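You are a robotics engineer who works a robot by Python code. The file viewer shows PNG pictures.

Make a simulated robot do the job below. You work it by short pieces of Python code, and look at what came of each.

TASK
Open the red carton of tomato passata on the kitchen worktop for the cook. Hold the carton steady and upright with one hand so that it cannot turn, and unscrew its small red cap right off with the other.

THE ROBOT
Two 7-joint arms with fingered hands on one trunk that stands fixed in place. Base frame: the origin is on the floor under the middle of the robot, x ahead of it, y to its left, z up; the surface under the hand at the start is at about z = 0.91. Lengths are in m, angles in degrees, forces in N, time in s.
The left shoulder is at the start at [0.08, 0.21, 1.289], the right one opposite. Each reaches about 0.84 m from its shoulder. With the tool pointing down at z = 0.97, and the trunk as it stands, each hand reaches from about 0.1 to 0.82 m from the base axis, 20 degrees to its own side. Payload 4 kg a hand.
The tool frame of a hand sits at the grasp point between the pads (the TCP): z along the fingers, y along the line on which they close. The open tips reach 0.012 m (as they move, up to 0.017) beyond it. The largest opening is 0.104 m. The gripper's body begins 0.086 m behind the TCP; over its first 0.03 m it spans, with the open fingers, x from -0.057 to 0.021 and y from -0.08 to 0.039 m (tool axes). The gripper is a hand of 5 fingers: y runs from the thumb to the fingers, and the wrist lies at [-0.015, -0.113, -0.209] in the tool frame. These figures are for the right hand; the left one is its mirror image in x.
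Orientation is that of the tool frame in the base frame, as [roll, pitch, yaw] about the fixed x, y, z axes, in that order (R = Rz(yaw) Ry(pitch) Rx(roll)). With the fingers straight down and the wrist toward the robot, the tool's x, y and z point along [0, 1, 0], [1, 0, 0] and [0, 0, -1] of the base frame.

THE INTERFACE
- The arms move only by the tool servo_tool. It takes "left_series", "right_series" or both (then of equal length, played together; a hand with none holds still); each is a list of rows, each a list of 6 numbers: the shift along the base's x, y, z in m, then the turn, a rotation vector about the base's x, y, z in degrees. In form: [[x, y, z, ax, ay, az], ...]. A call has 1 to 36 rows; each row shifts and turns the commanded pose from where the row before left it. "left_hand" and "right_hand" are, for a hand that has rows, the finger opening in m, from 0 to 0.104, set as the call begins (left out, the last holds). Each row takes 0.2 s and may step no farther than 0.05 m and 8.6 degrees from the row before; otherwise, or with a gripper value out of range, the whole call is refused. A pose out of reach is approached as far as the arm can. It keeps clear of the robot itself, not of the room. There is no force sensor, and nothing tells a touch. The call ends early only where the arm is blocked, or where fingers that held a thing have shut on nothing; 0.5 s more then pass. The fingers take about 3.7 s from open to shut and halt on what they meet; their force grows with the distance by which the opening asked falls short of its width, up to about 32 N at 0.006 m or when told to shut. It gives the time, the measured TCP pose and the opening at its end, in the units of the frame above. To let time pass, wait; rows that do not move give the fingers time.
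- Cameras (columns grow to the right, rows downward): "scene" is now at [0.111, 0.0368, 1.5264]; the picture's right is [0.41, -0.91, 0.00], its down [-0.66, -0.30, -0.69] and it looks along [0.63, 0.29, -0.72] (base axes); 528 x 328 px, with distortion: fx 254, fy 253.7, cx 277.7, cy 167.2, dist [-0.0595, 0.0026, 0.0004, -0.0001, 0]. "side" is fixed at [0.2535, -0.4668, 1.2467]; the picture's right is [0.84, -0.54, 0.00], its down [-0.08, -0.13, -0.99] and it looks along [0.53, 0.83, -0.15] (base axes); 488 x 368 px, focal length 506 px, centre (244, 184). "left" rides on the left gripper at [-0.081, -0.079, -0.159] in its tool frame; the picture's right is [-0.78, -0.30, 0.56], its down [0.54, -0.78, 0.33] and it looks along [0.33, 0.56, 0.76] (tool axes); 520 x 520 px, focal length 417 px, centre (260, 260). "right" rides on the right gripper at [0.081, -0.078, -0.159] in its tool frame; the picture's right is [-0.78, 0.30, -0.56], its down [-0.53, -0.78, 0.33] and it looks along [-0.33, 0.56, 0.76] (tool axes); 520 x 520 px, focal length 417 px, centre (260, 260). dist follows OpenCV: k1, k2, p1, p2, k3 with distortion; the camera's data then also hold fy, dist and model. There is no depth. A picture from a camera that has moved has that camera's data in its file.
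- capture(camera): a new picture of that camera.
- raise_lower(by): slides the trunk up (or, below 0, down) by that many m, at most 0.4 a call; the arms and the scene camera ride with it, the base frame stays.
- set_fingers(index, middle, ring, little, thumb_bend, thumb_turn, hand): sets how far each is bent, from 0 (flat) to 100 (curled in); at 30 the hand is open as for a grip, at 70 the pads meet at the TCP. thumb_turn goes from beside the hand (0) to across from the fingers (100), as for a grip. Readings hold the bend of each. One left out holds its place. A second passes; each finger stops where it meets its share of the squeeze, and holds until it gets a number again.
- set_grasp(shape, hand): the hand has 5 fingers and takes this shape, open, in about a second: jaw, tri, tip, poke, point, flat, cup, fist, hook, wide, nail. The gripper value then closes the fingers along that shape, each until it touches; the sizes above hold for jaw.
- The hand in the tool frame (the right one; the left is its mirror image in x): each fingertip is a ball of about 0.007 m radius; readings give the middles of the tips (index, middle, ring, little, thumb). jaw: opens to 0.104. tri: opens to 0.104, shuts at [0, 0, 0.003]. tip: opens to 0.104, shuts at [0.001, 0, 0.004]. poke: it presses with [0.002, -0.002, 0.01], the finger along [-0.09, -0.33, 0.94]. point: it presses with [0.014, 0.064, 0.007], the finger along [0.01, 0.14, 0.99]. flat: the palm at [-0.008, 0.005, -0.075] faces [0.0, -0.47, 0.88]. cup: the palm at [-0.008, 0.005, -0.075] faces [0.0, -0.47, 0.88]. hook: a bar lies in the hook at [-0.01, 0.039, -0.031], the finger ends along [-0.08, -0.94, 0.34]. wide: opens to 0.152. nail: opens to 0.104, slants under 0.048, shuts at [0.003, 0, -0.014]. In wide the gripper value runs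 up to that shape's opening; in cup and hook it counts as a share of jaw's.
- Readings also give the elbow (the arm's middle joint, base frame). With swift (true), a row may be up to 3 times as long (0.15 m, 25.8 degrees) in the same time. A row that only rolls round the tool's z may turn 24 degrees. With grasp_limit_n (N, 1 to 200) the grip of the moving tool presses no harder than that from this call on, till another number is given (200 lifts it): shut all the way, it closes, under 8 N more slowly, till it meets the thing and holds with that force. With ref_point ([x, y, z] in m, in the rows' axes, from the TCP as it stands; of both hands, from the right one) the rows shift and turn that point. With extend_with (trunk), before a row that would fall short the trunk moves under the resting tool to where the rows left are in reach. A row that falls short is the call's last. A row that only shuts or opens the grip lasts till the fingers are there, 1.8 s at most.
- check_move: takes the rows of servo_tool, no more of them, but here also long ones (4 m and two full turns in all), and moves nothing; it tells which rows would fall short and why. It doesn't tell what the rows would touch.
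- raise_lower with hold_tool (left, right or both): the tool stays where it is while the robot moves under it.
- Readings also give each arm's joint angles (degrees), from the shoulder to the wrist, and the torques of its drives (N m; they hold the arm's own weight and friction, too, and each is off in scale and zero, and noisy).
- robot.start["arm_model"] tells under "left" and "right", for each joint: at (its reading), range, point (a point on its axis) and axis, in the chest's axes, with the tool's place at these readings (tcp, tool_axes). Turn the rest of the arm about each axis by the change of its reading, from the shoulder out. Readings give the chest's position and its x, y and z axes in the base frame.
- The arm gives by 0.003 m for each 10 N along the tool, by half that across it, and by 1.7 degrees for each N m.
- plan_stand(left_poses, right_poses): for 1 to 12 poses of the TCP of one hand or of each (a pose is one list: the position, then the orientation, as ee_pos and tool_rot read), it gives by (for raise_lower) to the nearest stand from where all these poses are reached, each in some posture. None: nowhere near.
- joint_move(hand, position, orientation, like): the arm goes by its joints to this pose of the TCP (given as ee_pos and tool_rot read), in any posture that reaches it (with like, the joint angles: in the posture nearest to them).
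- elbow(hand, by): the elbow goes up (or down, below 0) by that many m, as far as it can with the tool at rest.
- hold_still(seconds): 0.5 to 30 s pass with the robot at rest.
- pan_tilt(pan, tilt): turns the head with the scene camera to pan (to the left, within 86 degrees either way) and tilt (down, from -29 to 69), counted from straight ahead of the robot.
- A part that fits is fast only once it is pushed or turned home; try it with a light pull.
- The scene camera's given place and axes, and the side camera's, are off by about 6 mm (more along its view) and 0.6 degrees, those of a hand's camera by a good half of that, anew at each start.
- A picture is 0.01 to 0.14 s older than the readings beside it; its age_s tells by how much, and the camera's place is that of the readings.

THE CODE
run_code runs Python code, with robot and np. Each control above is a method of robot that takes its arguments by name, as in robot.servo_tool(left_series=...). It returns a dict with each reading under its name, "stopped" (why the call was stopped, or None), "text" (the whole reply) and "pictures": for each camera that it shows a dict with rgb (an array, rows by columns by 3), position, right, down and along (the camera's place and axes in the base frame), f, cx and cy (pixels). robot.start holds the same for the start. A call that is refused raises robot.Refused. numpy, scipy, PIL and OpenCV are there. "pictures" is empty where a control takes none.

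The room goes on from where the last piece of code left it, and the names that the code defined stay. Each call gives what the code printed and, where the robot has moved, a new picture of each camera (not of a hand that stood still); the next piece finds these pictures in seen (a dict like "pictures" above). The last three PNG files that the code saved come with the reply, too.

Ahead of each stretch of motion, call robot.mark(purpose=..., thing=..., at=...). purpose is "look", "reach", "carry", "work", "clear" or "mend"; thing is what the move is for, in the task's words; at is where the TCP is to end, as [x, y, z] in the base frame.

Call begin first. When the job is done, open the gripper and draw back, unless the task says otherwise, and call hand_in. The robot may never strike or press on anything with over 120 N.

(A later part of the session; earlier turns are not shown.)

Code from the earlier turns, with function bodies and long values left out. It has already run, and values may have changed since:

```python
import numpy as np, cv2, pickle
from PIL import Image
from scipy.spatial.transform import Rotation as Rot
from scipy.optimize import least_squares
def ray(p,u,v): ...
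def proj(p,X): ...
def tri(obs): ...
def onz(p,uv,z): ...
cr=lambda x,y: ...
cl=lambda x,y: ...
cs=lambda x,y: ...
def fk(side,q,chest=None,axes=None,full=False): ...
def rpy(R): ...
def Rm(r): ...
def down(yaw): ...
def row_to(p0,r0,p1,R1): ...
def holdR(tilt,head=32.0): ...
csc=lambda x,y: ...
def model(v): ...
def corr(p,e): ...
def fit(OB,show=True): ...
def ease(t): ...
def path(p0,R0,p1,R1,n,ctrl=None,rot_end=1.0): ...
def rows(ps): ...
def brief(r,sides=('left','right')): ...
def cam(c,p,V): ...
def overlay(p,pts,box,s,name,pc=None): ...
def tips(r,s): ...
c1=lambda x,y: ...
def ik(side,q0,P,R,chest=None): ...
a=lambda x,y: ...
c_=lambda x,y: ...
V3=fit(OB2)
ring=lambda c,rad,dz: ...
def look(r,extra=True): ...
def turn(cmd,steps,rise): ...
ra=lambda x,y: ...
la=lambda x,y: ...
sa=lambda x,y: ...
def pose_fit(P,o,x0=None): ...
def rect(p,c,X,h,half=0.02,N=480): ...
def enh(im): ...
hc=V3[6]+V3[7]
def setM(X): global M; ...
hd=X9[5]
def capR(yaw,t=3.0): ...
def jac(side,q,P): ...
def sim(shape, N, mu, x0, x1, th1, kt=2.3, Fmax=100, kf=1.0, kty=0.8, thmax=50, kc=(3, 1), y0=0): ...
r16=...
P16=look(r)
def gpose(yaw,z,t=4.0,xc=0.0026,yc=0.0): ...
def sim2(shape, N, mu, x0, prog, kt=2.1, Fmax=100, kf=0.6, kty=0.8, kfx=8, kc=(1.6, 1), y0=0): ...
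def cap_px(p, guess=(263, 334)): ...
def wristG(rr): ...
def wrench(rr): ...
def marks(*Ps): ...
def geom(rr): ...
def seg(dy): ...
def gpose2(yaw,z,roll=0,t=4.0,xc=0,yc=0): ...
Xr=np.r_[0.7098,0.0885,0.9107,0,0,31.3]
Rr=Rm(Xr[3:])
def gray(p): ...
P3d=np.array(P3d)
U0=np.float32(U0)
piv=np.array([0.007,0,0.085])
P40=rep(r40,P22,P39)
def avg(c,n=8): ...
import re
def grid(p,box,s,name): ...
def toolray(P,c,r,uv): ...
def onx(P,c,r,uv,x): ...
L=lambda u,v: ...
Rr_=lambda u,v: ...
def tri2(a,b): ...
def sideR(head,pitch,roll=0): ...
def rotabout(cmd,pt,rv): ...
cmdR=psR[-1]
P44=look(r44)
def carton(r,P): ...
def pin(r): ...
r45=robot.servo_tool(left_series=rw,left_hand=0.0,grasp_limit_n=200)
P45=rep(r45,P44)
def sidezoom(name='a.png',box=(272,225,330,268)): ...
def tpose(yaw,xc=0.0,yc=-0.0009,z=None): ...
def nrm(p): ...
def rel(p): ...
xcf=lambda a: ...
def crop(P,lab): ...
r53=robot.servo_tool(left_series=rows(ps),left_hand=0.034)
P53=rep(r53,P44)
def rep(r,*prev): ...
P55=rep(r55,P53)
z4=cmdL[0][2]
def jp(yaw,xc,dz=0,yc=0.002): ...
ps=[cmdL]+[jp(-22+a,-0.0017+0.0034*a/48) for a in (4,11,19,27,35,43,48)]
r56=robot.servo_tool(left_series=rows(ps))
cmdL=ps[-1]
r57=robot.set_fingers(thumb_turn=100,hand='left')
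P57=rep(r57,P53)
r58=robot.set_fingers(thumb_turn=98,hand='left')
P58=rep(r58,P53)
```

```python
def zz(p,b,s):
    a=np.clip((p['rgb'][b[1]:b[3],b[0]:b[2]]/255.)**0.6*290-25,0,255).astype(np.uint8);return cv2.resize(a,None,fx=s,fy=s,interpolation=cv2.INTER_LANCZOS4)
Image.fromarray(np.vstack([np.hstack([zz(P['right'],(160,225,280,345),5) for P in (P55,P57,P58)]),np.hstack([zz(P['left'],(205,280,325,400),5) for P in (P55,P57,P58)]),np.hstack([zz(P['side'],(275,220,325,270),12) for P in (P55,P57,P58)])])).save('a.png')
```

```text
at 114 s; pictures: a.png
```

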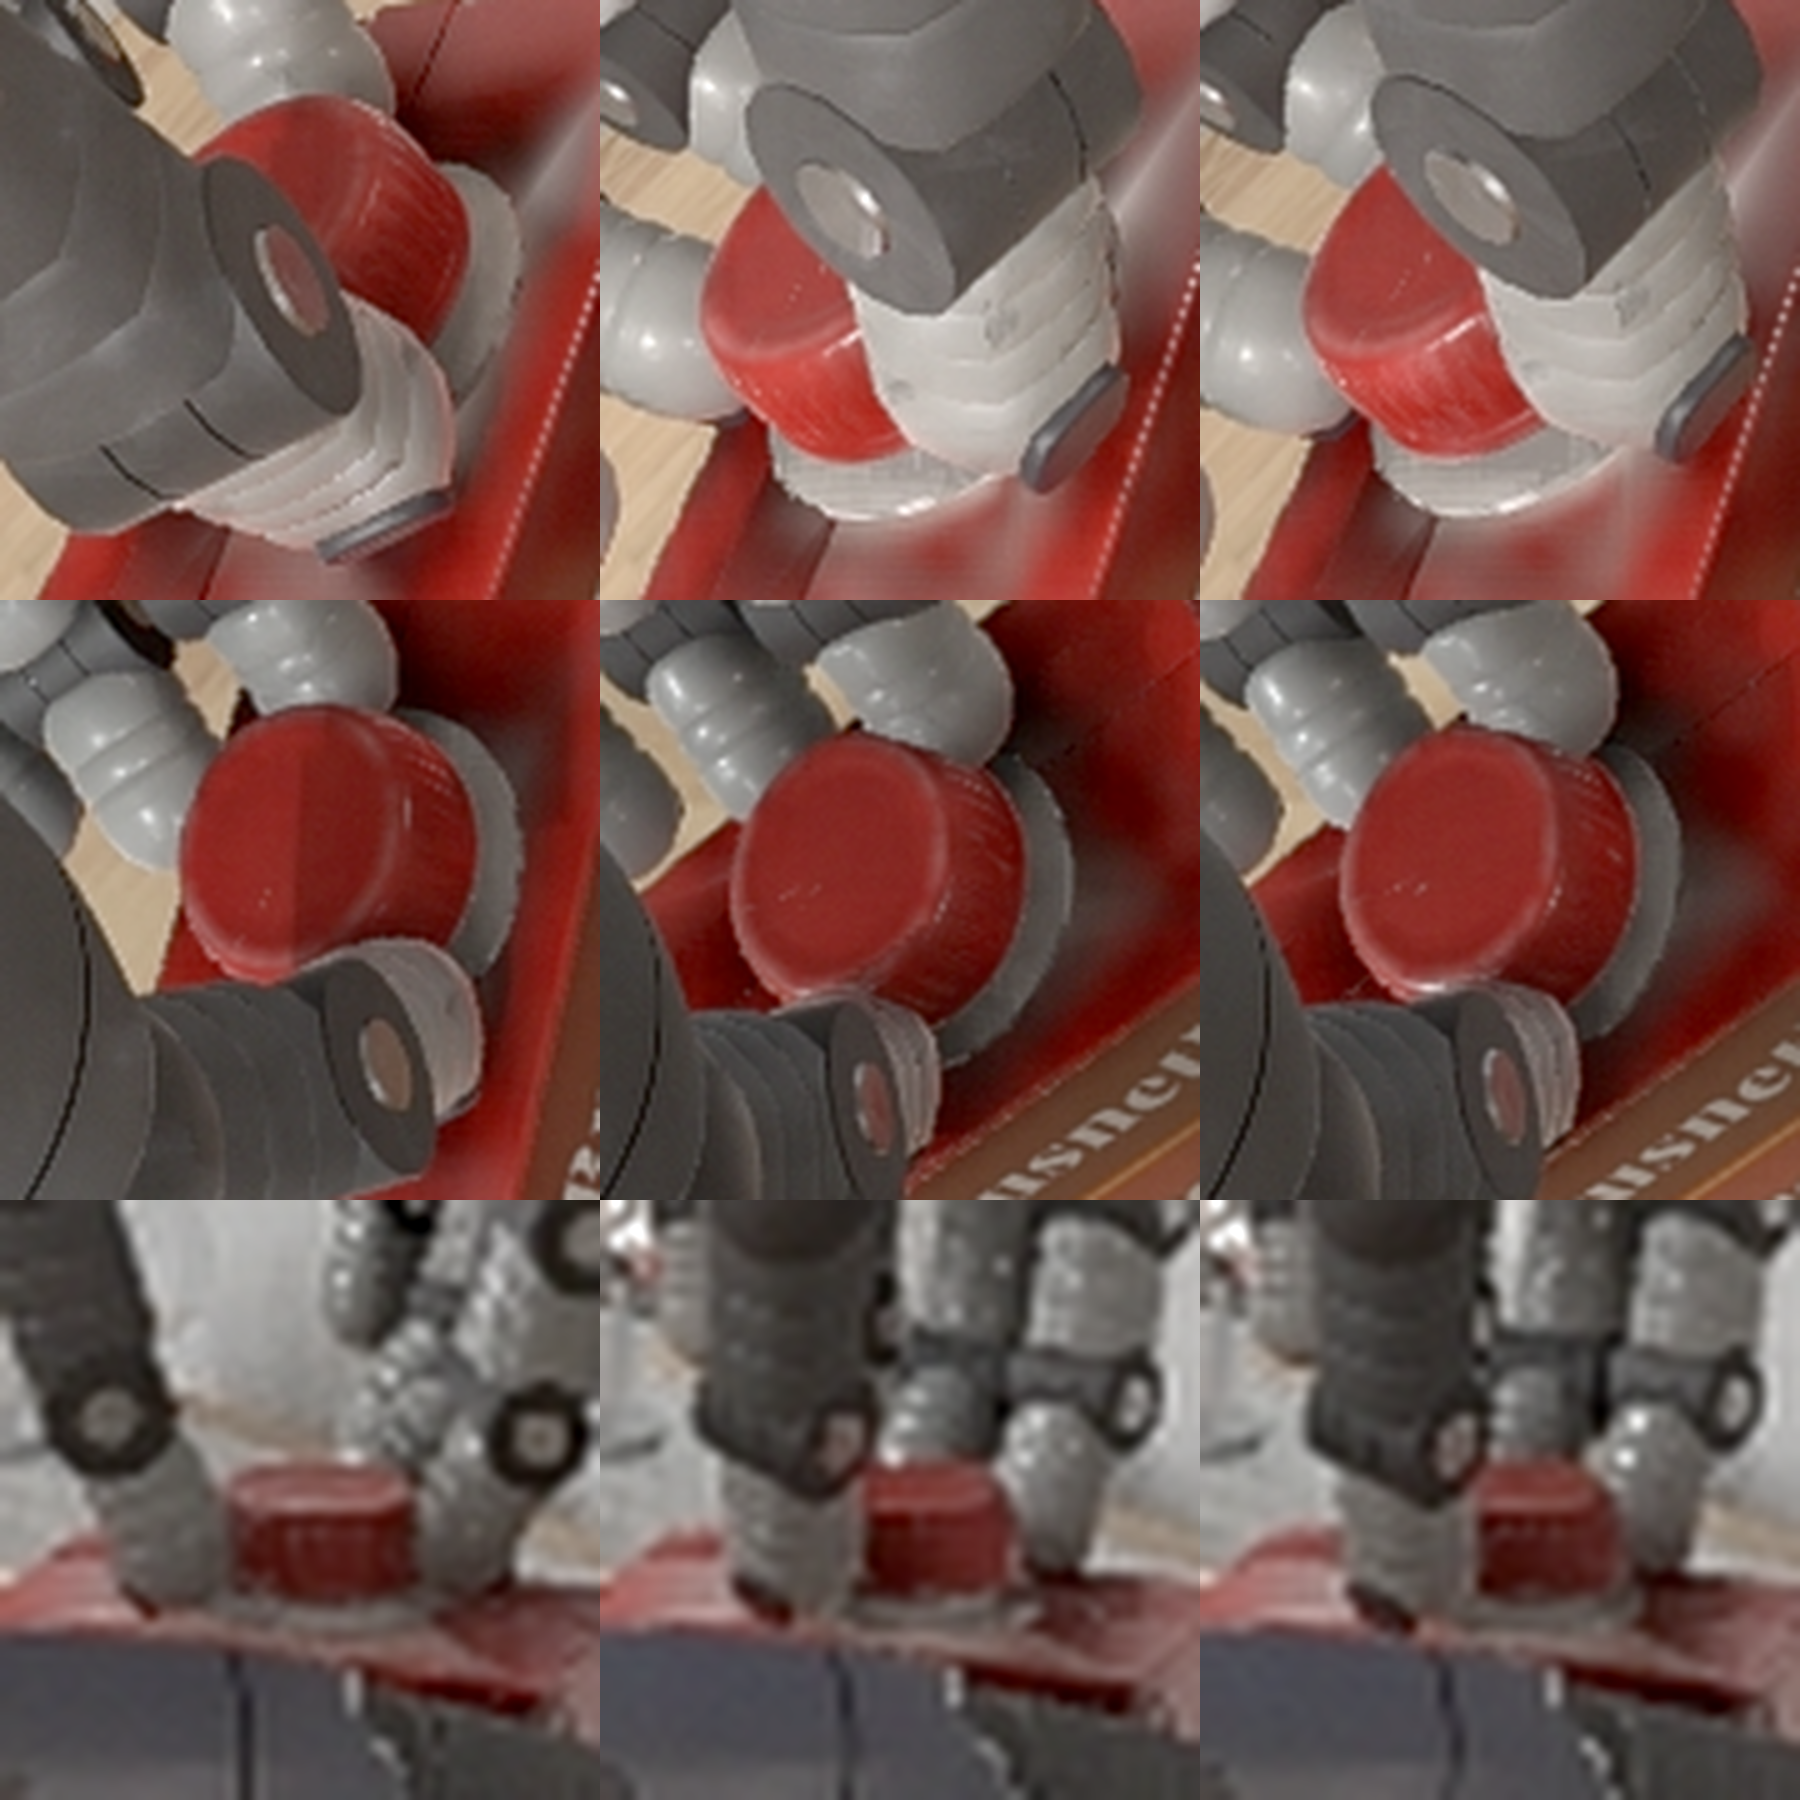

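```python
ps=[cmdL]+[jp(26+a,0.0017+0.0012*a/20,dz=0.0007*a/20) for a in (4,10,16,20)]
robot.mark(purpose="work",thing="red cap",at=[float(v) for v in ps[-1][0]])
r59=robot.servo_tool(left_series=rows(ps));cmdL=ps[-1]
P59=rep(r59,P53)
```

```text
None 115.3 fingers 0.0 [70.0, 69.0, 59.0, 59.0, 77.0, 96.0] [0.7172, 0.089, 1.0461]
pos-cmd(tool) [-1.1  3.  -0.8] rot [176.0, 0.3, 136.3] [176.5   0.  136. ] [-1.95, 23.87, 1.96, 7.85, 0.13, -0.29, -0.04]
[[-6.7, 9.5, 1.8], [10.1, 10.3, 0.2], [28.4, 21.7, 0.0], [-12.7, 6.7, -3.8]] {'xc': 2.9, 'yc': -16.0, 'R': 27.3, 'phiB': 21.0, 'phiT': -145.0}
wrench [ 0.33 -4.99 -3.04  0.06] cap_px (array([ -7.7456, -15.1482]), 0.8552682995796204) rel (array([-1.  ,  0.78, -0.45, -0.06, -3.17, -0.01]), 59)
R [0.7174, 0.0932, 0.9974] [ 0.1 -0.5 -0.1] [0.18, 12.69, -1.79, 2.6, -0.23, 0.93, -0.19]
at 115 s; pictures: scene, left, side, v.png
```

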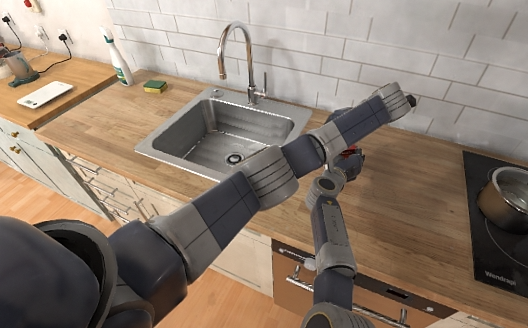

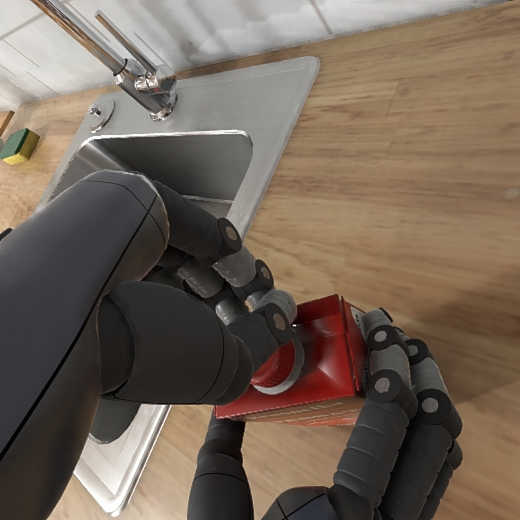

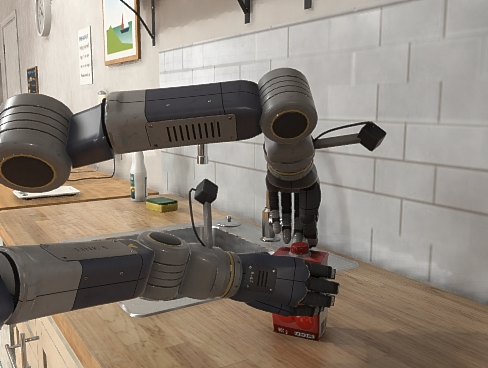

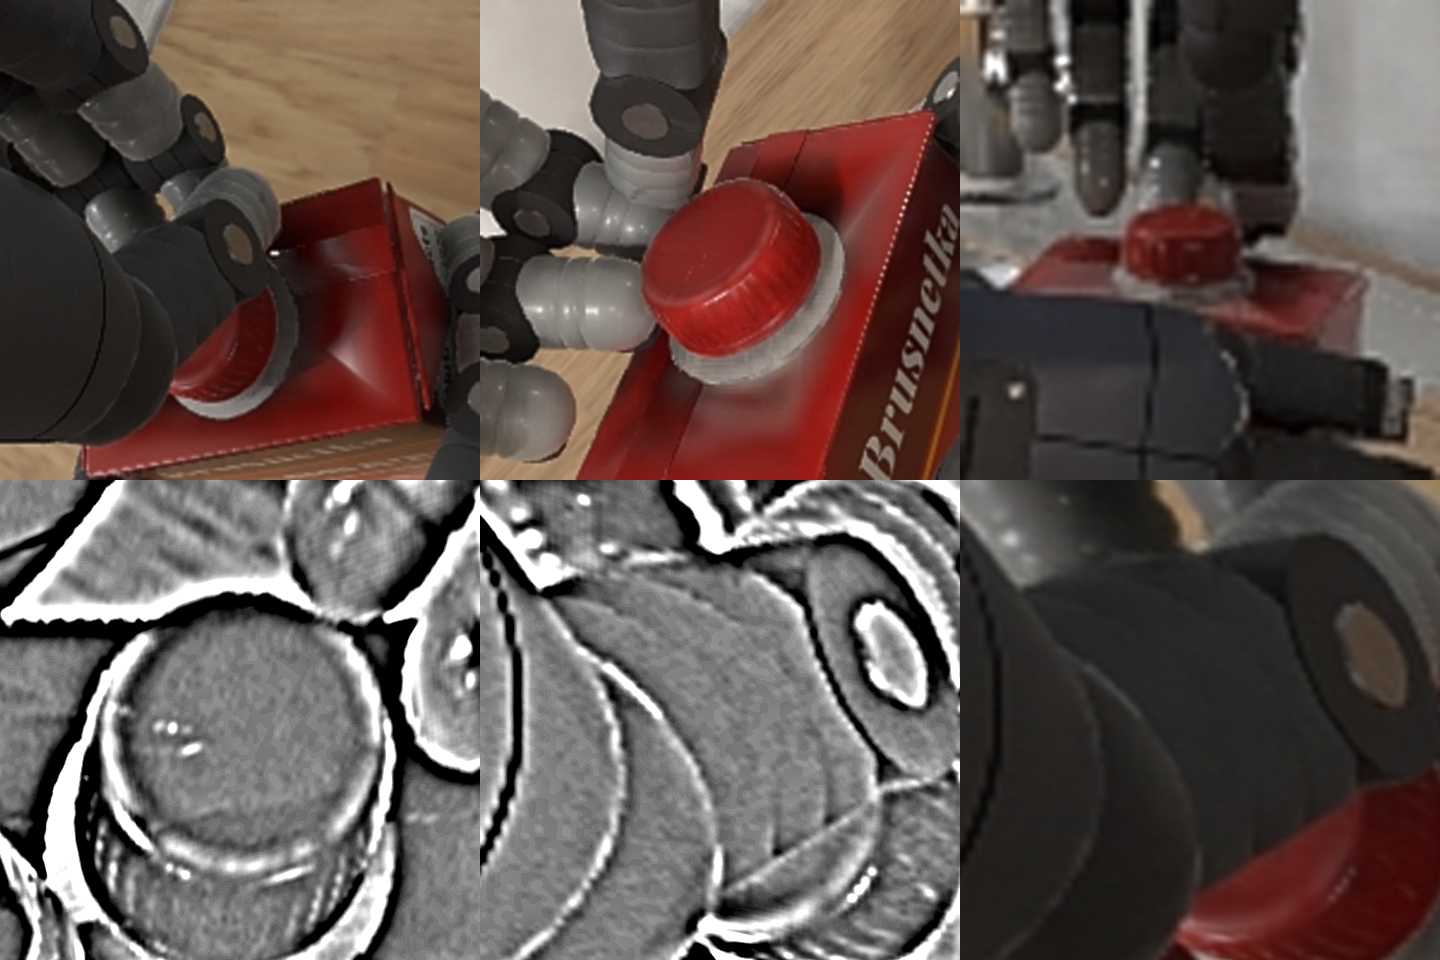

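```python
p0,R0=cmdL;yv=R0[:,1]*[1,1,0]
sh=[0,.003,.0065,.009,.010,.009,.007,.005,.004,.003];up=[0,0,.001,.003,.008,.014,.019,.022,.023,.023];dy=[0,0,0,0,0,-3,-10,-18,-25,-29]
ps=[(p0+yv*s+[0,0,u],Rot.from_euler('z',a,degrees=True).as_matrix()@R0) for s,u,a in zip(sh,up,dy)]
robot.mark(purpose="mend",thing="red cap",at=[float(v) for v in ps[-1][0]])
r60=robot.servo_tool(left_series=rows(ps)); cmdL=ps[-1]
P60=rep(r60,P53)
names=sorted([n for n in globals() if re.fullmatch(r'r\d+[a-z]?',n) and isinstance(globals()[n],dict) and 'left_fingertips' in globals()[n]],key=lambda n:globals()[n]['time'])
print([(n,globals()[n]['right_gripper_width']) for n in names])
for n in (3,4,5,6,7,8): print(n,globals()['r%d'%n]['left_tool_rot'],globals()['r%d'%n]['left_ee_pos'],globals()['r%d'%n]['text'].splitlines()[-1])
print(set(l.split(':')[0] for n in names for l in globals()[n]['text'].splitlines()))
```

```text
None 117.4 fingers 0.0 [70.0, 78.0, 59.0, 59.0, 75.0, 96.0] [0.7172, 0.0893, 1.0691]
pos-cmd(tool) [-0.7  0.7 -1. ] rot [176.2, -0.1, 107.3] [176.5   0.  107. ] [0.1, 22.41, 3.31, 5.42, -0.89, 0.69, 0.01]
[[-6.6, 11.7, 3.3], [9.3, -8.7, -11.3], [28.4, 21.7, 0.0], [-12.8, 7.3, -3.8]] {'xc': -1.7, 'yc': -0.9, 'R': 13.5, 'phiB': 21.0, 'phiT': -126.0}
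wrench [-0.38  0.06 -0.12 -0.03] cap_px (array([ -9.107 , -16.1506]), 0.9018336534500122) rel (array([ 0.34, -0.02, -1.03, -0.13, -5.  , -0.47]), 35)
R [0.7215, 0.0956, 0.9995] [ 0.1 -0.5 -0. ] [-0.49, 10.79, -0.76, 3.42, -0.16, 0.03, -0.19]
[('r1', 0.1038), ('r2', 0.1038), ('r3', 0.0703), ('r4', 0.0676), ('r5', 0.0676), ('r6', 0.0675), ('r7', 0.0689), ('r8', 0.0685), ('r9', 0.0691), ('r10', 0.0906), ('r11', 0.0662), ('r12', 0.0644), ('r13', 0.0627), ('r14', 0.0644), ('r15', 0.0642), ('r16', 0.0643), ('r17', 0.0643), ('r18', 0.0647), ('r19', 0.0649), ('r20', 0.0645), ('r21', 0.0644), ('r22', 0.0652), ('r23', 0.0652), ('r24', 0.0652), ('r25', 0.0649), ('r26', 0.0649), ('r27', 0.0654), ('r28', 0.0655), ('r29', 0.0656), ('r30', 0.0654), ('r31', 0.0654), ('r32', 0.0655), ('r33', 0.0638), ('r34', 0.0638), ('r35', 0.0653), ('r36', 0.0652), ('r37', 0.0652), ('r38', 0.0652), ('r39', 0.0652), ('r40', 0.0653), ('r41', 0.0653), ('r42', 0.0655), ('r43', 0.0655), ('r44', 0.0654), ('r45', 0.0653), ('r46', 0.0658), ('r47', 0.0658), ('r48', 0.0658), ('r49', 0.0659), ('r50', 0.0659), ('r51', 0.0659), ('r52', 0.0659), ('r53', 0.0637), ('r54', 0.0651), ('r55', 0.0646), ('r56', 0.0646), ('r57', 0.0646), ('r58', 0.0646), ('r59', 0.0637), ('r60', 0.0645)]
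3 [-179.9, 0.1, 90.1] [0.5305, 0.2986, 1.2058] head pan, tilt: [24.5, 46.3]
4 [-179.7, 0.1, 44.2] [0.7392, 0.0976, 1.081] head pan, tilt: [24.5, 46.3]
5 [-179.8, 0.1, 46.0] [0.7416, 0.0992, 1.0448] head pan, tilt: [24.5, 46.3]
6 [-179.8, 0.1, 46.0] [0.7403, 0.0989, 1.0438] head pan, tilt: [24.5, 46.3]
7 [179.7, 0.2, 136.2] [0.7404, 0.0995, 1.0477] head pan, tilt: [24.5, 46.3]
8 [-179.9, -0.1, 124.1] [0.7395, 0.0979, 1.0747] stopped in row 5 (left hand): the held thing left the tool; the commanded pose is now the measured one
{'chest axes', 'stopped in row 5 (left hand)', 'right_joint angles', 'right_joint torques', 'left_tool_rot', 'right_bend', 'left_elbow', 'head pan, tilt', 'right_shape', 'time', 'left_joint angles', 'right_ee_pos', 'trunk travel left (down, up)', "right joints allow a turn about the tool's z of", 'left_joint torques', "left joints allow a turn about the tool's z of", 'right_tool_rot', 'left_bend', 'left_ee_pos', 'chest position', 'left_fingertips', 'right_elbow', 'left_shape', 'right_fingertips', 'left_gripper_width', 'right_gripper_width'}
at 117 s; pictures: scene, left, side, v.png
```

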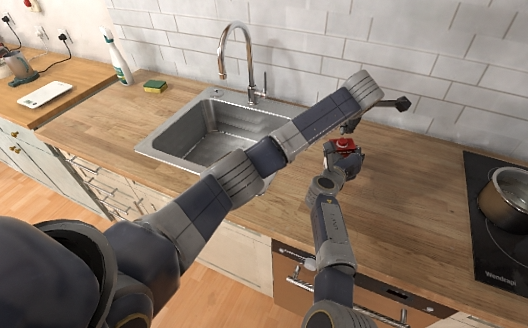

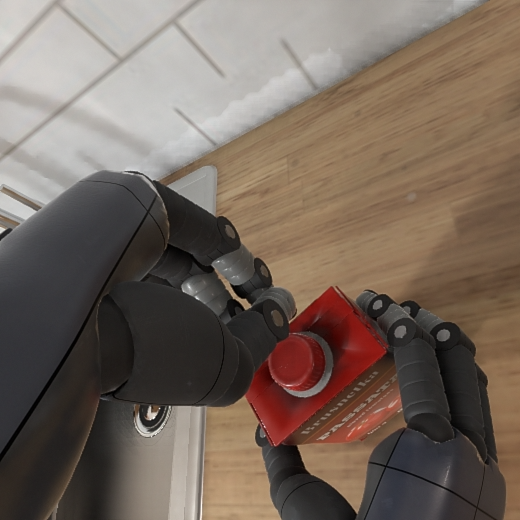

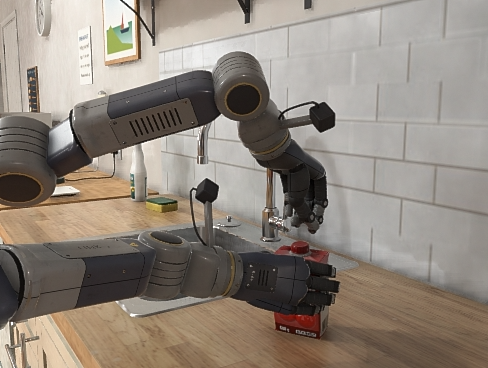

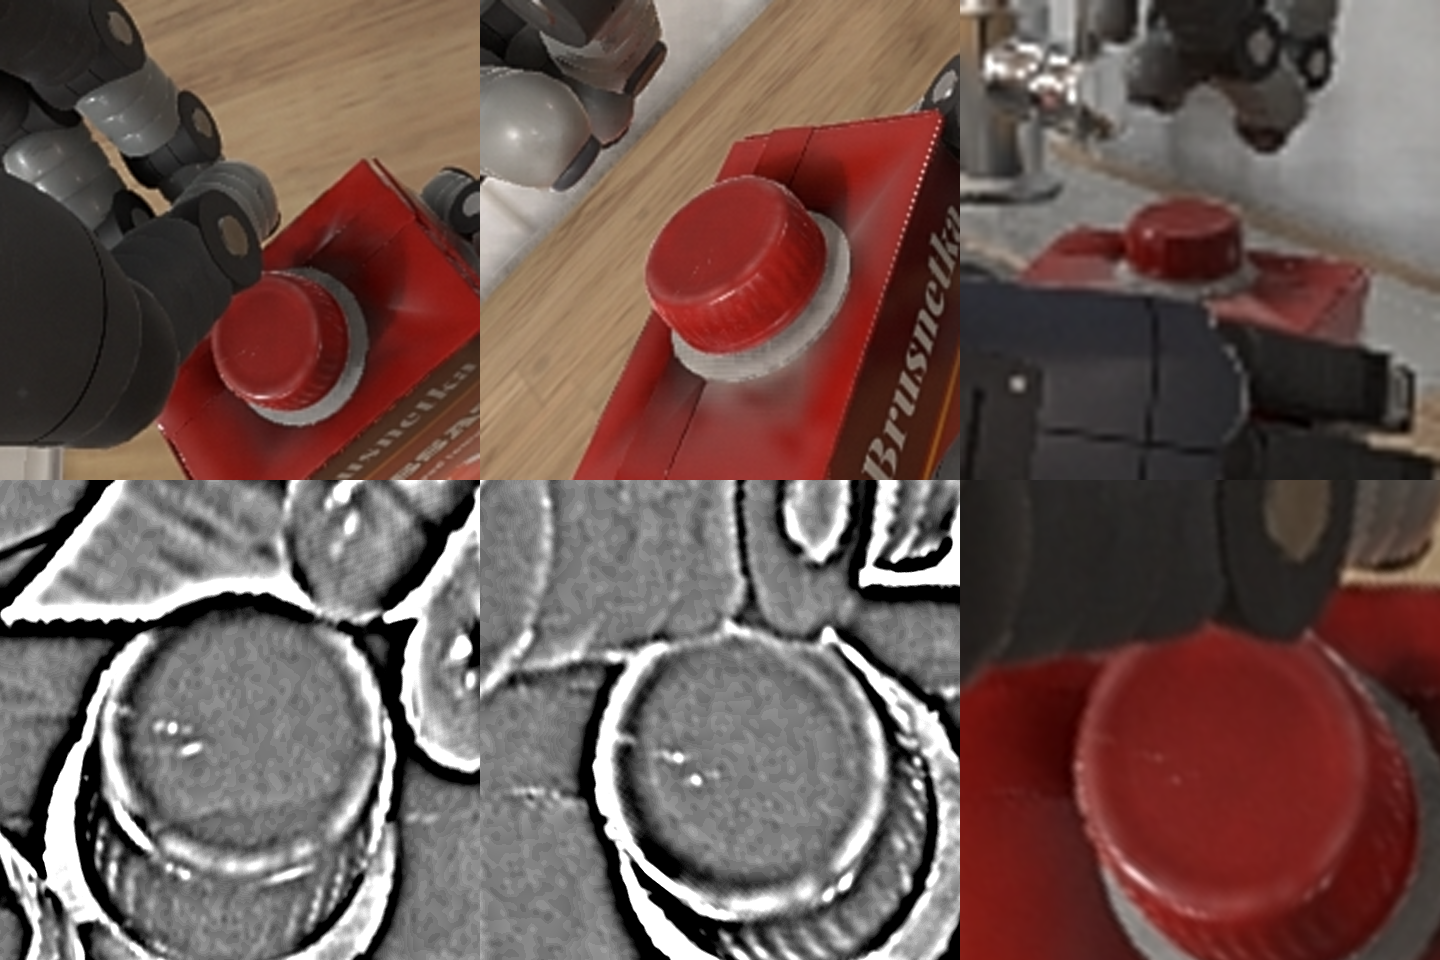

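```python
robot.mark(purpose="mend",thing="red carton of tomato passata",at=[0.7255,0.0985,0.9955])
r61=robot.set_fingers(index=91,middle=0,ring=91,little=100,thumb_bend=45,thumb_turn=20,hand='left')
brief(r61,('left',))
q=np.array(r61['right_joint angles'])
for tl in (17,18,19):
    tg=(np.array([0.7252,0.0985,0.9965]),holdR(tl,hd));print(tl,ik('right',q,tg[0]+(fk('right',q,r61['chest position'])[0]-np.array(r61['right_ee_pos'])),tg[1],r61['chest position']))
print(cmdR[0],rpy(cmdR[1]),hd)
P61={c:robot.capture(camera=c)['pictures'][c] for c in ('left','right','side')}
Image.fromarray(np.hstack([zz(P61['right'],(0,0,400,400),2),zz(P61['side'],(180,90,380,290),4)])).save('a.png')
```

```text
stopped: None t 118.7 chest [0.0028, 0.0003, 1.2898]
  left ee_pos [0.7162, 0.0899, 1.0686]
  left tool_rot [176.3, 0.0, 107.3]
  left gripper_width 0.0399
  left bend [83.0, 36.0, 83.0, 84.0, 55.0, 68.0]
  left fingertips [[-0.0046, -0.0153, -0.0204], [0.0099, 0.0498, 0.0077], [0.0237, -0.0187, -0.0253], [0.0341, -0.0172, -0.0328], [-0.0509, -0.0411, -0.0069]]
  left joint angles [1.8, 70.2, -46.5, 49.9, 14.1, -79.1, 49.3]
  left joint torques [0.26, 23.16, 3.36, 5.19, -0.99, 0.59, 0.04]
  left elbow [0.3588, 0.2345, 1.1741]
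17 [ -49.3172   51.2248   44.0374   33.7998 -117.3921  -32.426   170.8606]
18 [ -49.7357   51.6669   45.3366   34.2195 -116.471   -32.2262  168.2875]
19 [ -50.1262   52.1379   46.6075   34.5901 -115.5764  -32.0828  165.746 ]
[0.7195 0.0958 0.9919] [-179.9908  -69.4      31.0428] 31.051555451913313
at 119 s; pictures: scene, left, side, a.png
```

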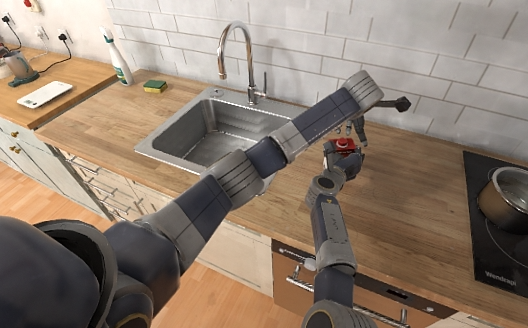

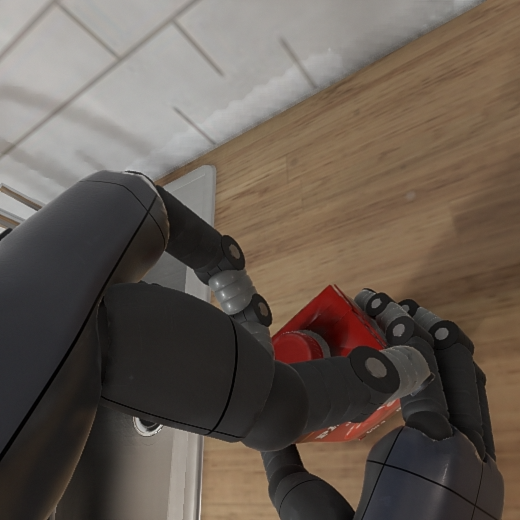

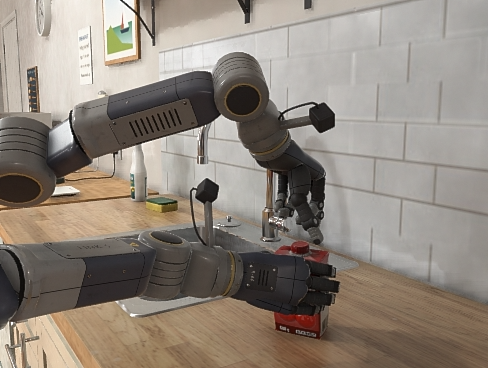

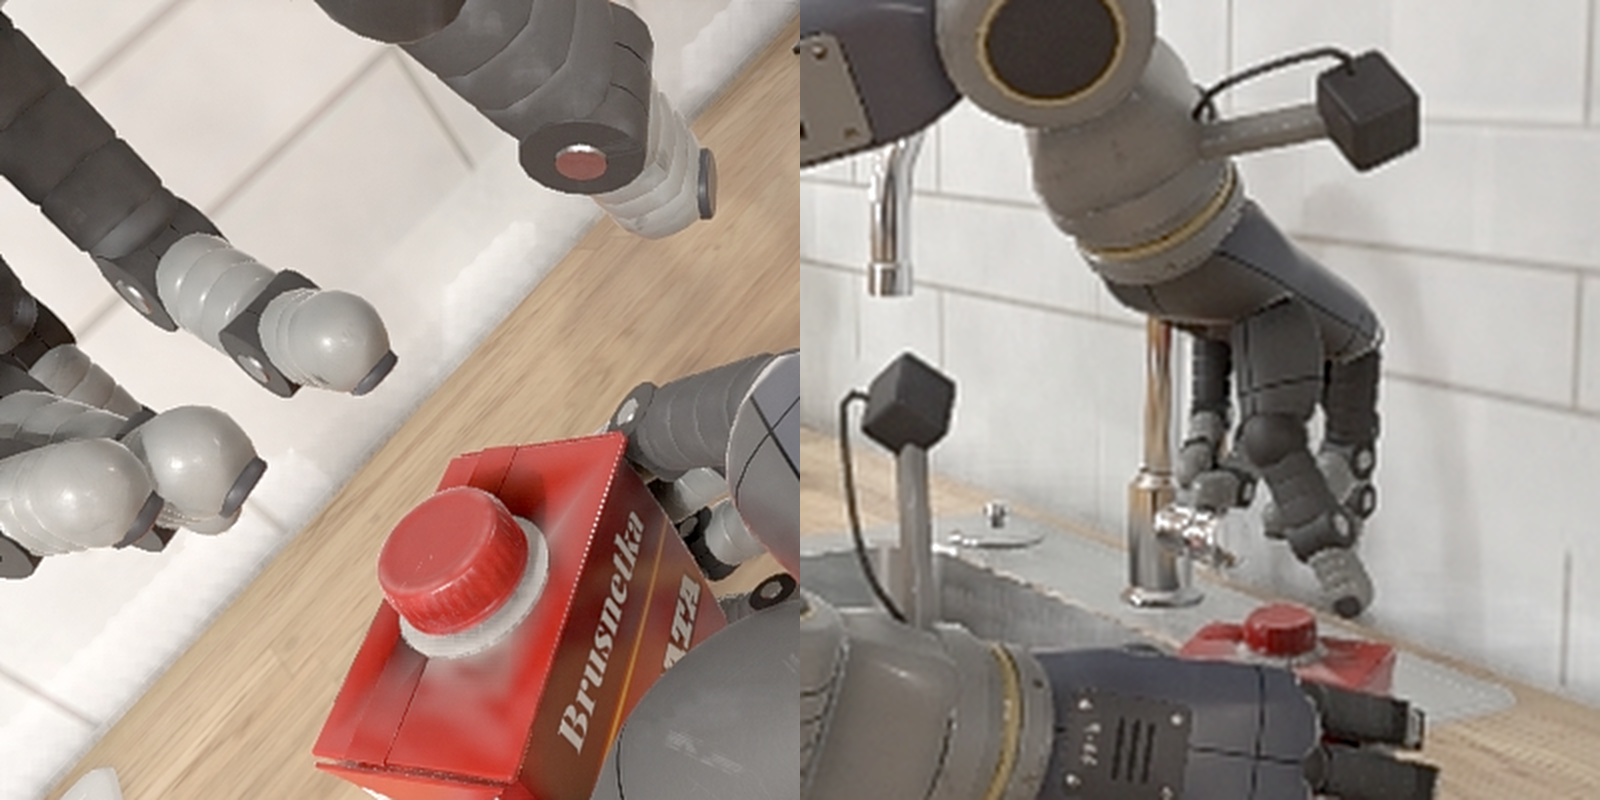

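```python
tg=(np.array([0.7245,0.0985,0.9965]),holdR(18,hd))
mid=(cmdR[0]+[0,0,0.005],cmdR[1])
ps=[cmdR,mid,mid]+path(mid[0],mid[1],tg[0],tg[1],4)[1:]
r62=robot.servo_tool(right_series=rows(ps),right_hand=0.080);cmdR=ps[-1]
brief(r62)
P62={c:robot.capture(camera=c)['pictures'][c] for c in ('left','right','side')}
Image.fromarray(np.hstack([zz(P62['right'],(0,0,520,520),1.6),zz(P62['side'],(190,140,398,348),4)])).save('a.png')
```

```text
stopped: None t 120.4 chest [0.0032, 0.0003, 1.2898]
  left ee_pos [0.7164, 0.0899, 1.0686]
  left tool_rot [176.3, 0.0, 107.3]
  left gripper_width 0.0762
  left bend [91.0, 1.0, 91.0, 96.0, 46.0, 17.0]
  left fingertips [[-0.0041, -0.0164, -0.0411], [0.0098, 0.1061, -0.0184], [0.0239, -0.0168, -0.0461], [0.0332, -0.0167, -0.0587], [-0.0946, -0.0242, -0.0479]]
  left joint angles [1.8, 70.2, -46.5, 49.9, 14.1, -79.1, 49.3]
  left joint torques [0.31, 22.66, 2.85, 5.78, -0.95, 0.65, 0.03]
  left elbow [0.3588, 0.2345, 1.1741]
  right ee_pos [0.725, 0.0974, 1.0004]
  right tool_rot [179.4, -72.3, 31.6]
  right gripper_width 0.0789
  right bend [39.0, 39.0, 39.0, 40.0, 40.0, 99.0]
  right fingertips [[0.0059, 0.0472, 0.0027], [-0.0106, 0.0473, 0.0036], [-0.0272, 0.0473, -0.0002], [-0.0433, 0.048, -0.0145], [0.0001, -0.048, 0.0032]]
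  right joint angles [-49.9, 51.7, 45.1, 35.1, -115.9, -32.1, 167.7]
  right joint torques [0.12, 14.81, -1.71, 5.97, -0.61, 0.15, -0.03]
  right elbow [0.2162, -0.0254, 1.0903]
at 120 s; pictures: scene, right, left, side, a.png
```

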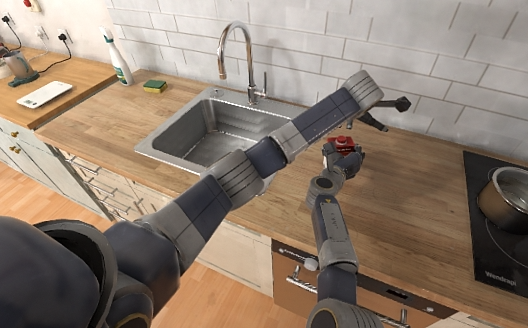

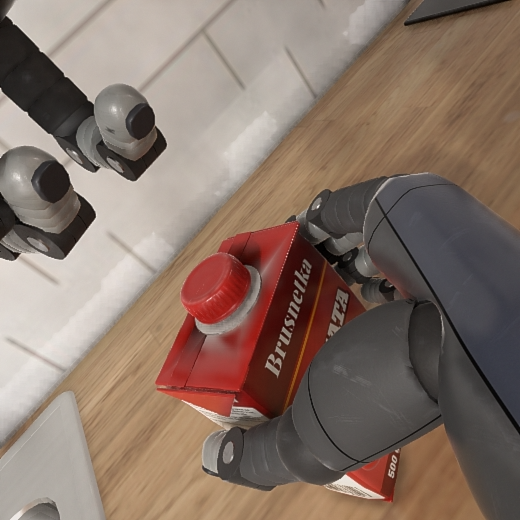

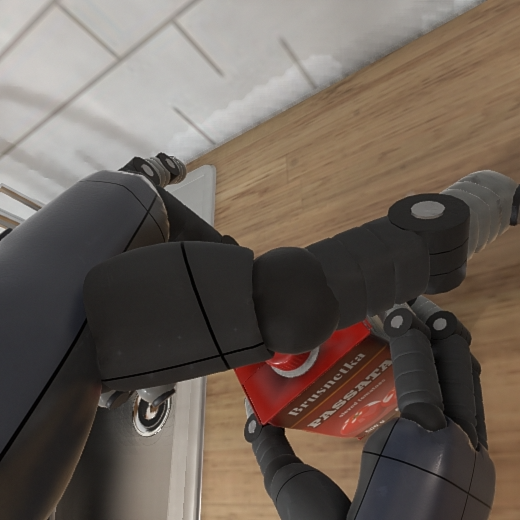

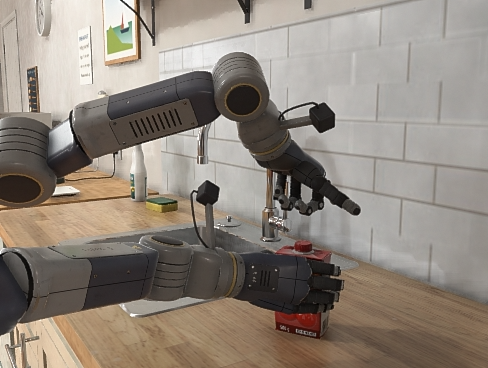

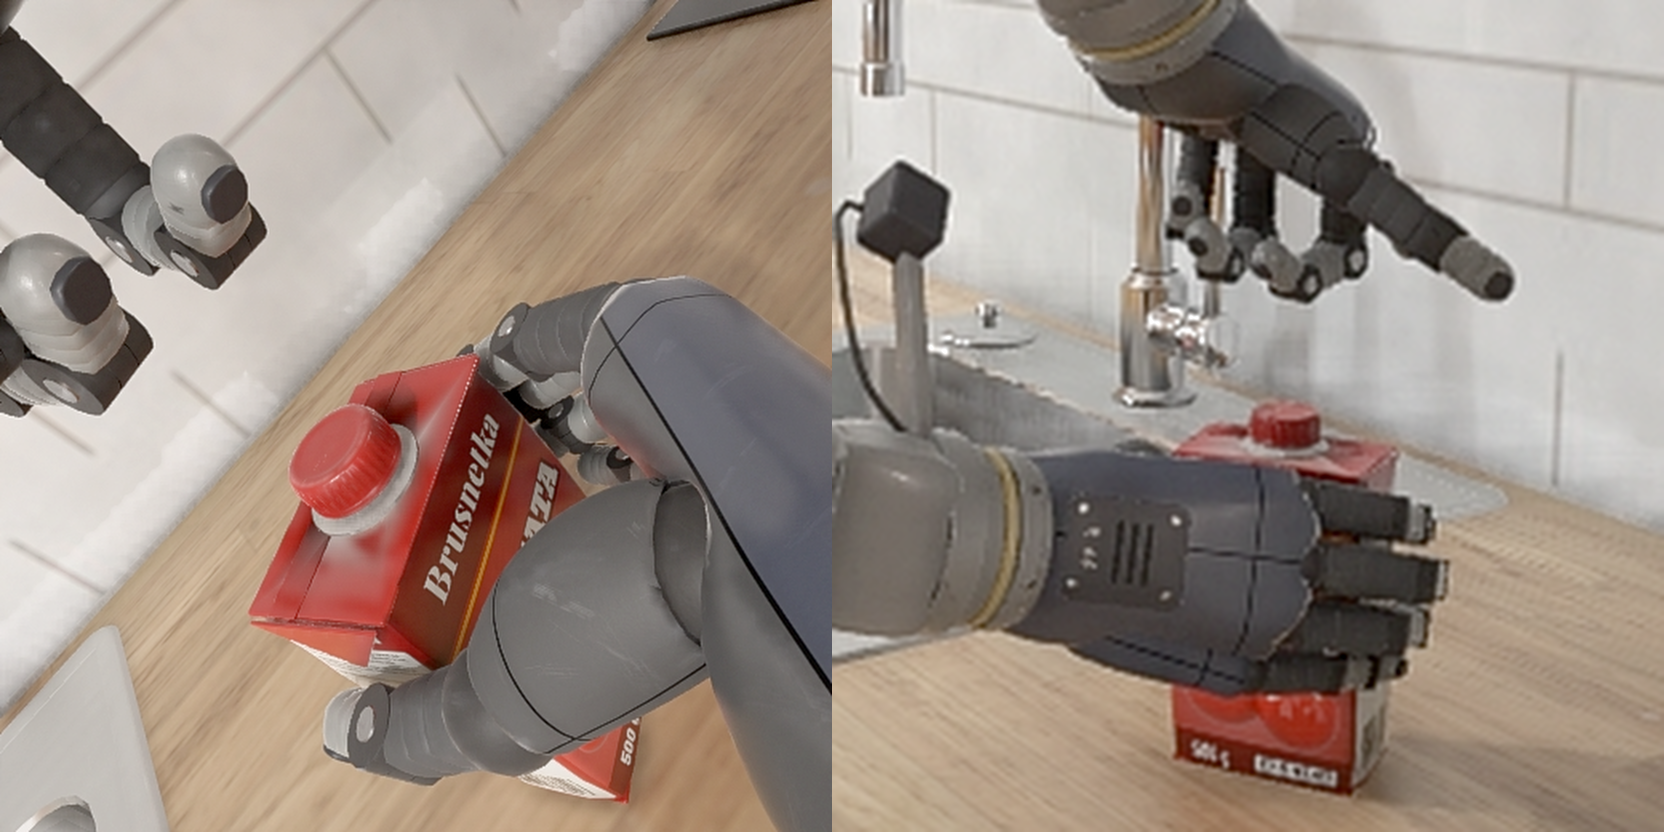

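```python
def rel16(p):
    U1,st,err=cv2.calcOpticalFlowPyrLK(nrm(P16['right']),nrm(p),U0[:,None],None,winSize=(15,15),maxLevel=2);U1=U1[:,0];ok=(st[:,0]>0)&(err[:,0]<14)
    pc=cam('right',P16['right'],V3)
    f=lambda v:np.array([proj(pc,Xr[:3]+Rr@(piv+Rot.from_rotvec(v[3:],degrees=True).apply(X-piv)+v[:3]/1000)) for X in P3d[ok]])
    b=f(np.zeros(6));s=least_squares(lambda v:(f(v)-b-(U1-U0)[ok]).ravel(),np.zeros(6),loss='soft_l1',f_scale=0.2)
    return s.x.round(2),int(ok.sum()),np.median(np.abs(s.fun)).round(2)
print(rel16(P62['right']),rel16(P44['right']),rel16(P40['right']))
grid(avg('right'),(0,60,200,280),5,'a.png');grid(avg('side'),(265,165,345,225),14,'b.png')
```

```text
(array([ 2.  , -0.44, -4.53,  0.07, -0.79, -1.43]), 89, np.float64(0.51)) (array([ 0.12, -1.02, -0.42,  0.15, -3.38, -0.45]), 45, np.float64(0.32)) (array([ 0.26, -1.33, -0.22,  0.3 ,  0.31,  0.37]), 92, np.float64(0.13))
at 120 s; pictures: a.png, b.png
```

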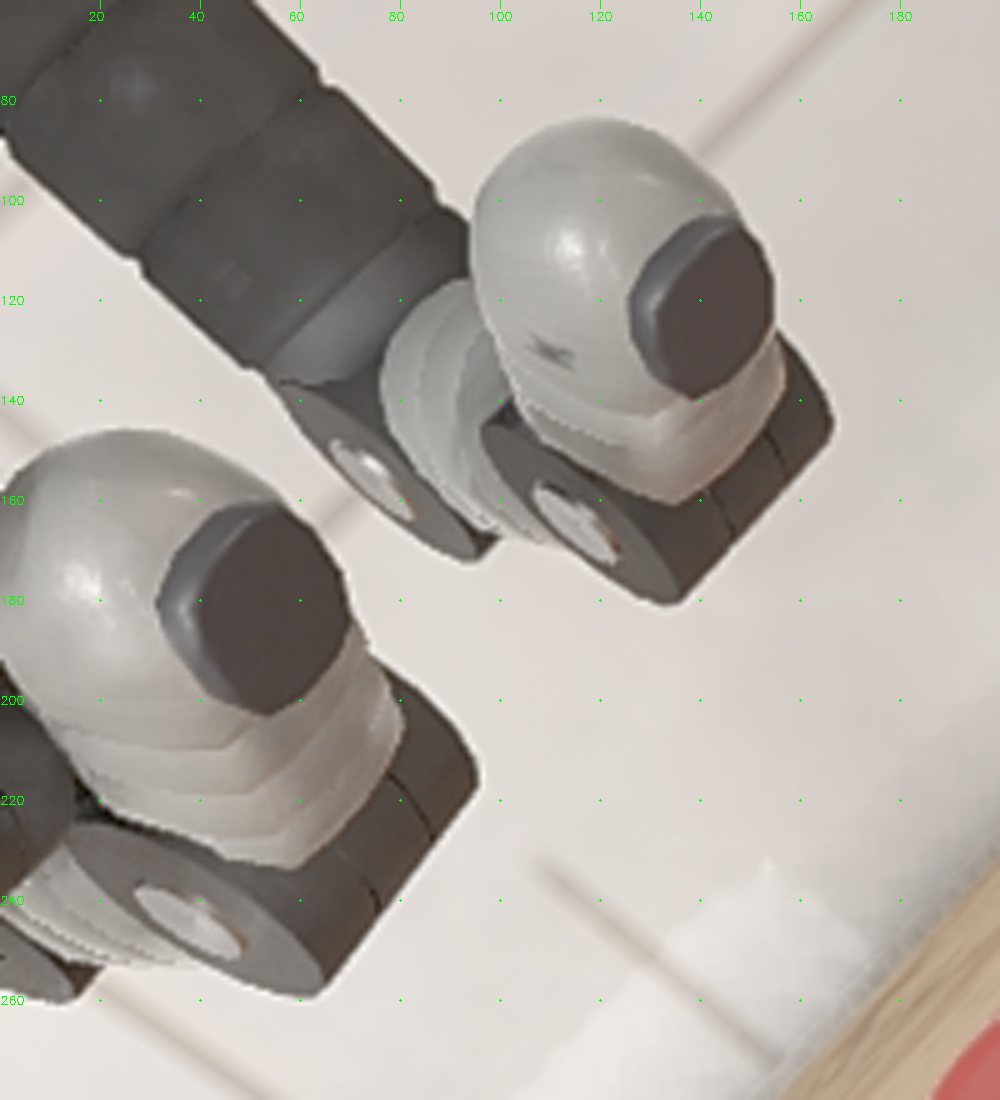

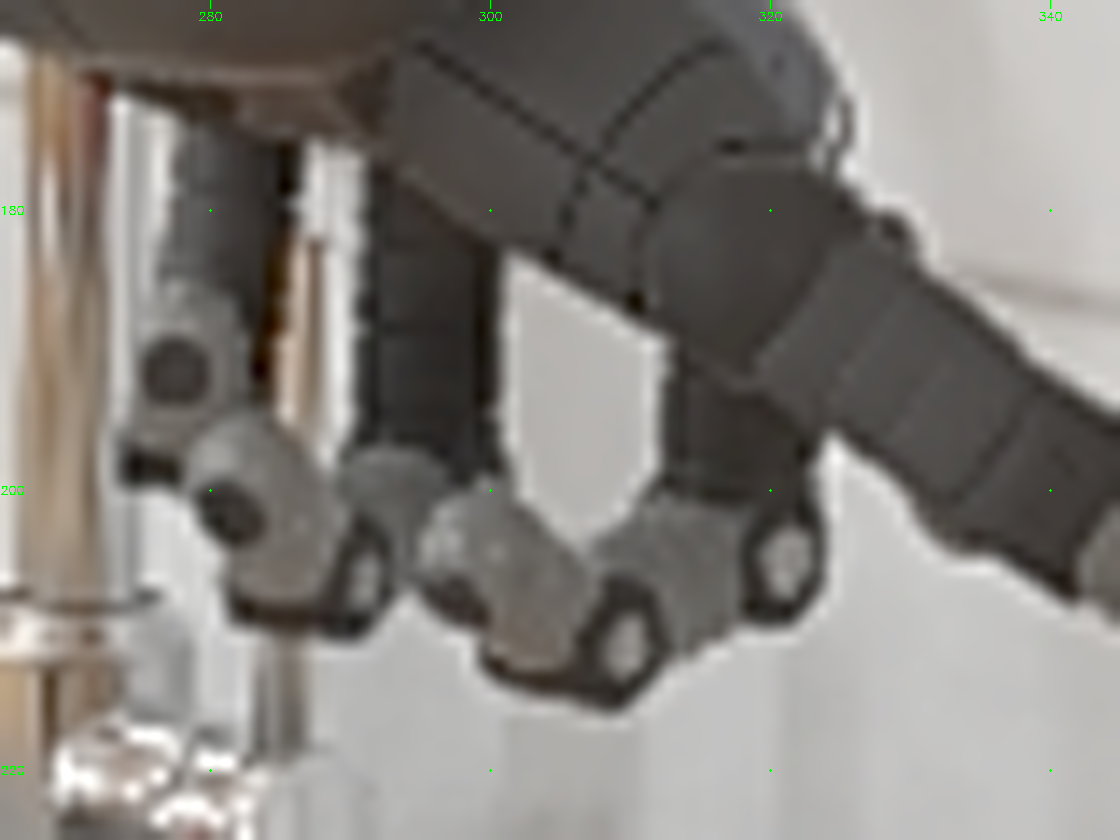

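```python
RL=Rm(r62['left_tool_rot']);pL=np.array(r62['left_ee_pos'])
W=lambda v:pL+RL@np.array(v)/1000
cr,cs=cam('right',P62['right'],V3),cam('side',P62['side'],V3)
ur=lambda u,v:np.array([u/5,60+v/5]);us=lambda u,v:np.array([265+u/14,165+v/14])
t=np.array(r62['left_fingertips'])*1000
dr=np.array([ur(610,255)-proj(cr,W(t[0])),ur(150,600)-proj(cr,W(t[2]))]);ds=np.array([us(480,545)-proj(cs,W(t[0])),us(250,480)-proj(cs,W(t[2]))]);print(dr,ds)
for nm,a,b,h,ax in(('I DIP',(577,521),(628,643),7.0,[0.98,0.15,0.08]),('I PIP',(372,479),(787,560),7.6,[0.98,0.15,0.08]),('R DIP',(190,922),(366,577),7.0,[1,-0.05,-0.03])):
    ax=np.array(ax)
    s=least_squares(lambda c:np.r_[proj(cr,W(c+h*ax))+dr.mean(0)-ur(*a),3*(proj(cs,W(c-h*ax))+ds.mean(0)-us(*b))],[0,0,-30]);print(nm,s.x.round(1),s.fun.round(1))
p1=cmdR[0]+[0.0012,0.0007,-0.0045]
ps=path(cmdR[0],cmdR[1],p1,cmdR[1],2)
robot.mark(purpose="reach",thing="red carton of tomato passata",at=[float(v) for v in p1])
r63=robot.servo_tool(right_series=rows(ps)+[[0]*6]*4,right_hand=0.058,grasp_limit_n=28);cmdR=ps[-1]
brief(r63,('right',));P63={c:robot.capture(camera=c)['pictures'][c] for c in ('left','right','side')};print(rel16(P63['right']))
```

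```text
[[-1.2111 -1.1022]
 [-1.2286  3.9447]] [[ 0.215  -0.2149]
 [ 0.1984  0.7779]]
I DIP [ -6.4  -2.3 -30.3] [ 0.9  0.7  0.2 -2. ]
I PIP [ -9.4  22.7 -34.6] [ 1.6  1.2  0.1 -3.3]
R DIP [ 25.5  -4.8 -32.4] [-0.5 -0.4 -0.1  1.5]
stopped: None t 121.7 chest [0.0023, 0.0003, 1.2898]
  right ee_pos [0.7267, 0.0987, 0.9975]
  right tool_rot [178.5, -72.4, 32.5]
  right gripper_width 0.0641
  right bend [43.0, 43.0, 44.0, 48.0, 49.0, 99.0]
  right fingertips [[0.0058, 0.0417, 0.005], [-0.011, 0.0415, 0.0036], [-0.0279, 0.0416, -0.0004], [-0.0434, 0.0385, -0.0115], [0.0013, -0.0399, 0.0026]]
  right joint angles [-49.0, 51.8, 43.8, 33.4, -116.9, -32.6, 169.5]
  right joint torques [0.63, 12.58, -0.72, 4.74, -0.24, 0.05, 0.01]
  right elbow [0.2171, -0.0329, 1.0932]
(array([ 1.36, -1.25, -1.24,  0.79, -0.63, -2.01]), 114, np.float64(0.32))
at 122 s; pictures: scene, right, side
```

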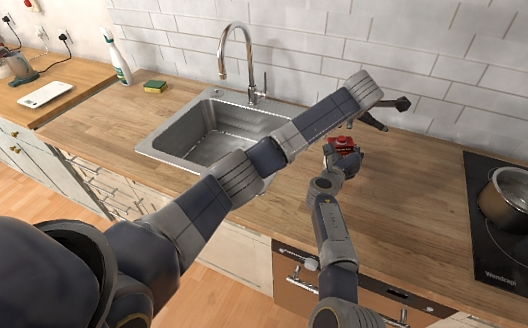

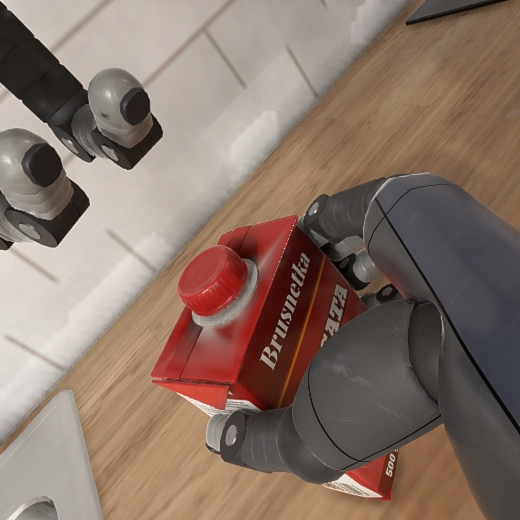

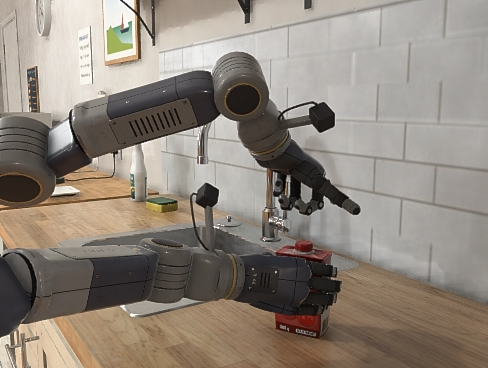

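```python
def carton(r,P):
    v=rel16(P['right'])[0];Q=Rot.from_rotvec(v[3:],degrees=True).as_matrix()
    o=Xr[:3]+Rr@(piv-Q@piv+v[:3]/1000);R=Rr@Q
    D=Rm(r['right_tool_rot'])@Rm(r16['right_tool_rot']).T
    o=np.array(r['right_ee_pos'])+D@(o-np.array(r16['right_ee_pos']));R=D@R
    return np.r_[o,rpy(R)],o+R@[0,0,hc]
print(carton(r62,P62),carton(r63,P63),carton(r45,P45),carton(r53,P53))
AX=np.r_[carton(r63,P63)[1][:2]-[0.0026,0.0],0];print(AX)
def fp(yaw,dz,xc=0.0092,yc=0.009,t=2.0,roll=2.0):
    R=capR(yaw,t)@Rot.from_euler('y',-roll,degrees=True).as_matrix()
    return AX+[0,0,1.0455+dz]-R@[xc,yc,-0.0297],R
tg=fp(-15,0.006)
ps=path(cmdL[0],cmdL[1],tg[0],tg[1],9,ctrl=[tg[0][0],tg[0][1],1.06],rot_end=0.8)
print(robot.check_move(left_series=rows(ps))['text'])
```

```text
(array([ 0.7228,  0.0949,  0.9096, -0.146 ,  0.1065, 30.1022]), array([0.7228, 0.0953, 1.0443])) (array([ 0.724 ,  0.0958,  0.91  ,  0.2977,  0.1654, 29.5591]), array([0.7246, 0.0954, 1.0447])) (array([ 0.7168,  0.0918,  0.9102, -0.1244,  0.1001, 31.3589]), array([0.7168, 0.0922, 1.0449])) (array([ 0.7165,  0.0919,  0.9111, -0.1038,  0.0903, 31.2886]), array([0.7166, 0.0922, 1.0458]))
[0.722  0.0954 0.    ]
every row is in reach
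left fingertips at the last pose, as now bent (base frame): [[0.694, 0.089, 1.063], [0.816, 0.071, 1.045], [0.7, 0.117, 1.067], [0.71, 0.127, 1.088], [0.663, 0.004, 1.073]]
at 122 s; pictures: scene, side
```

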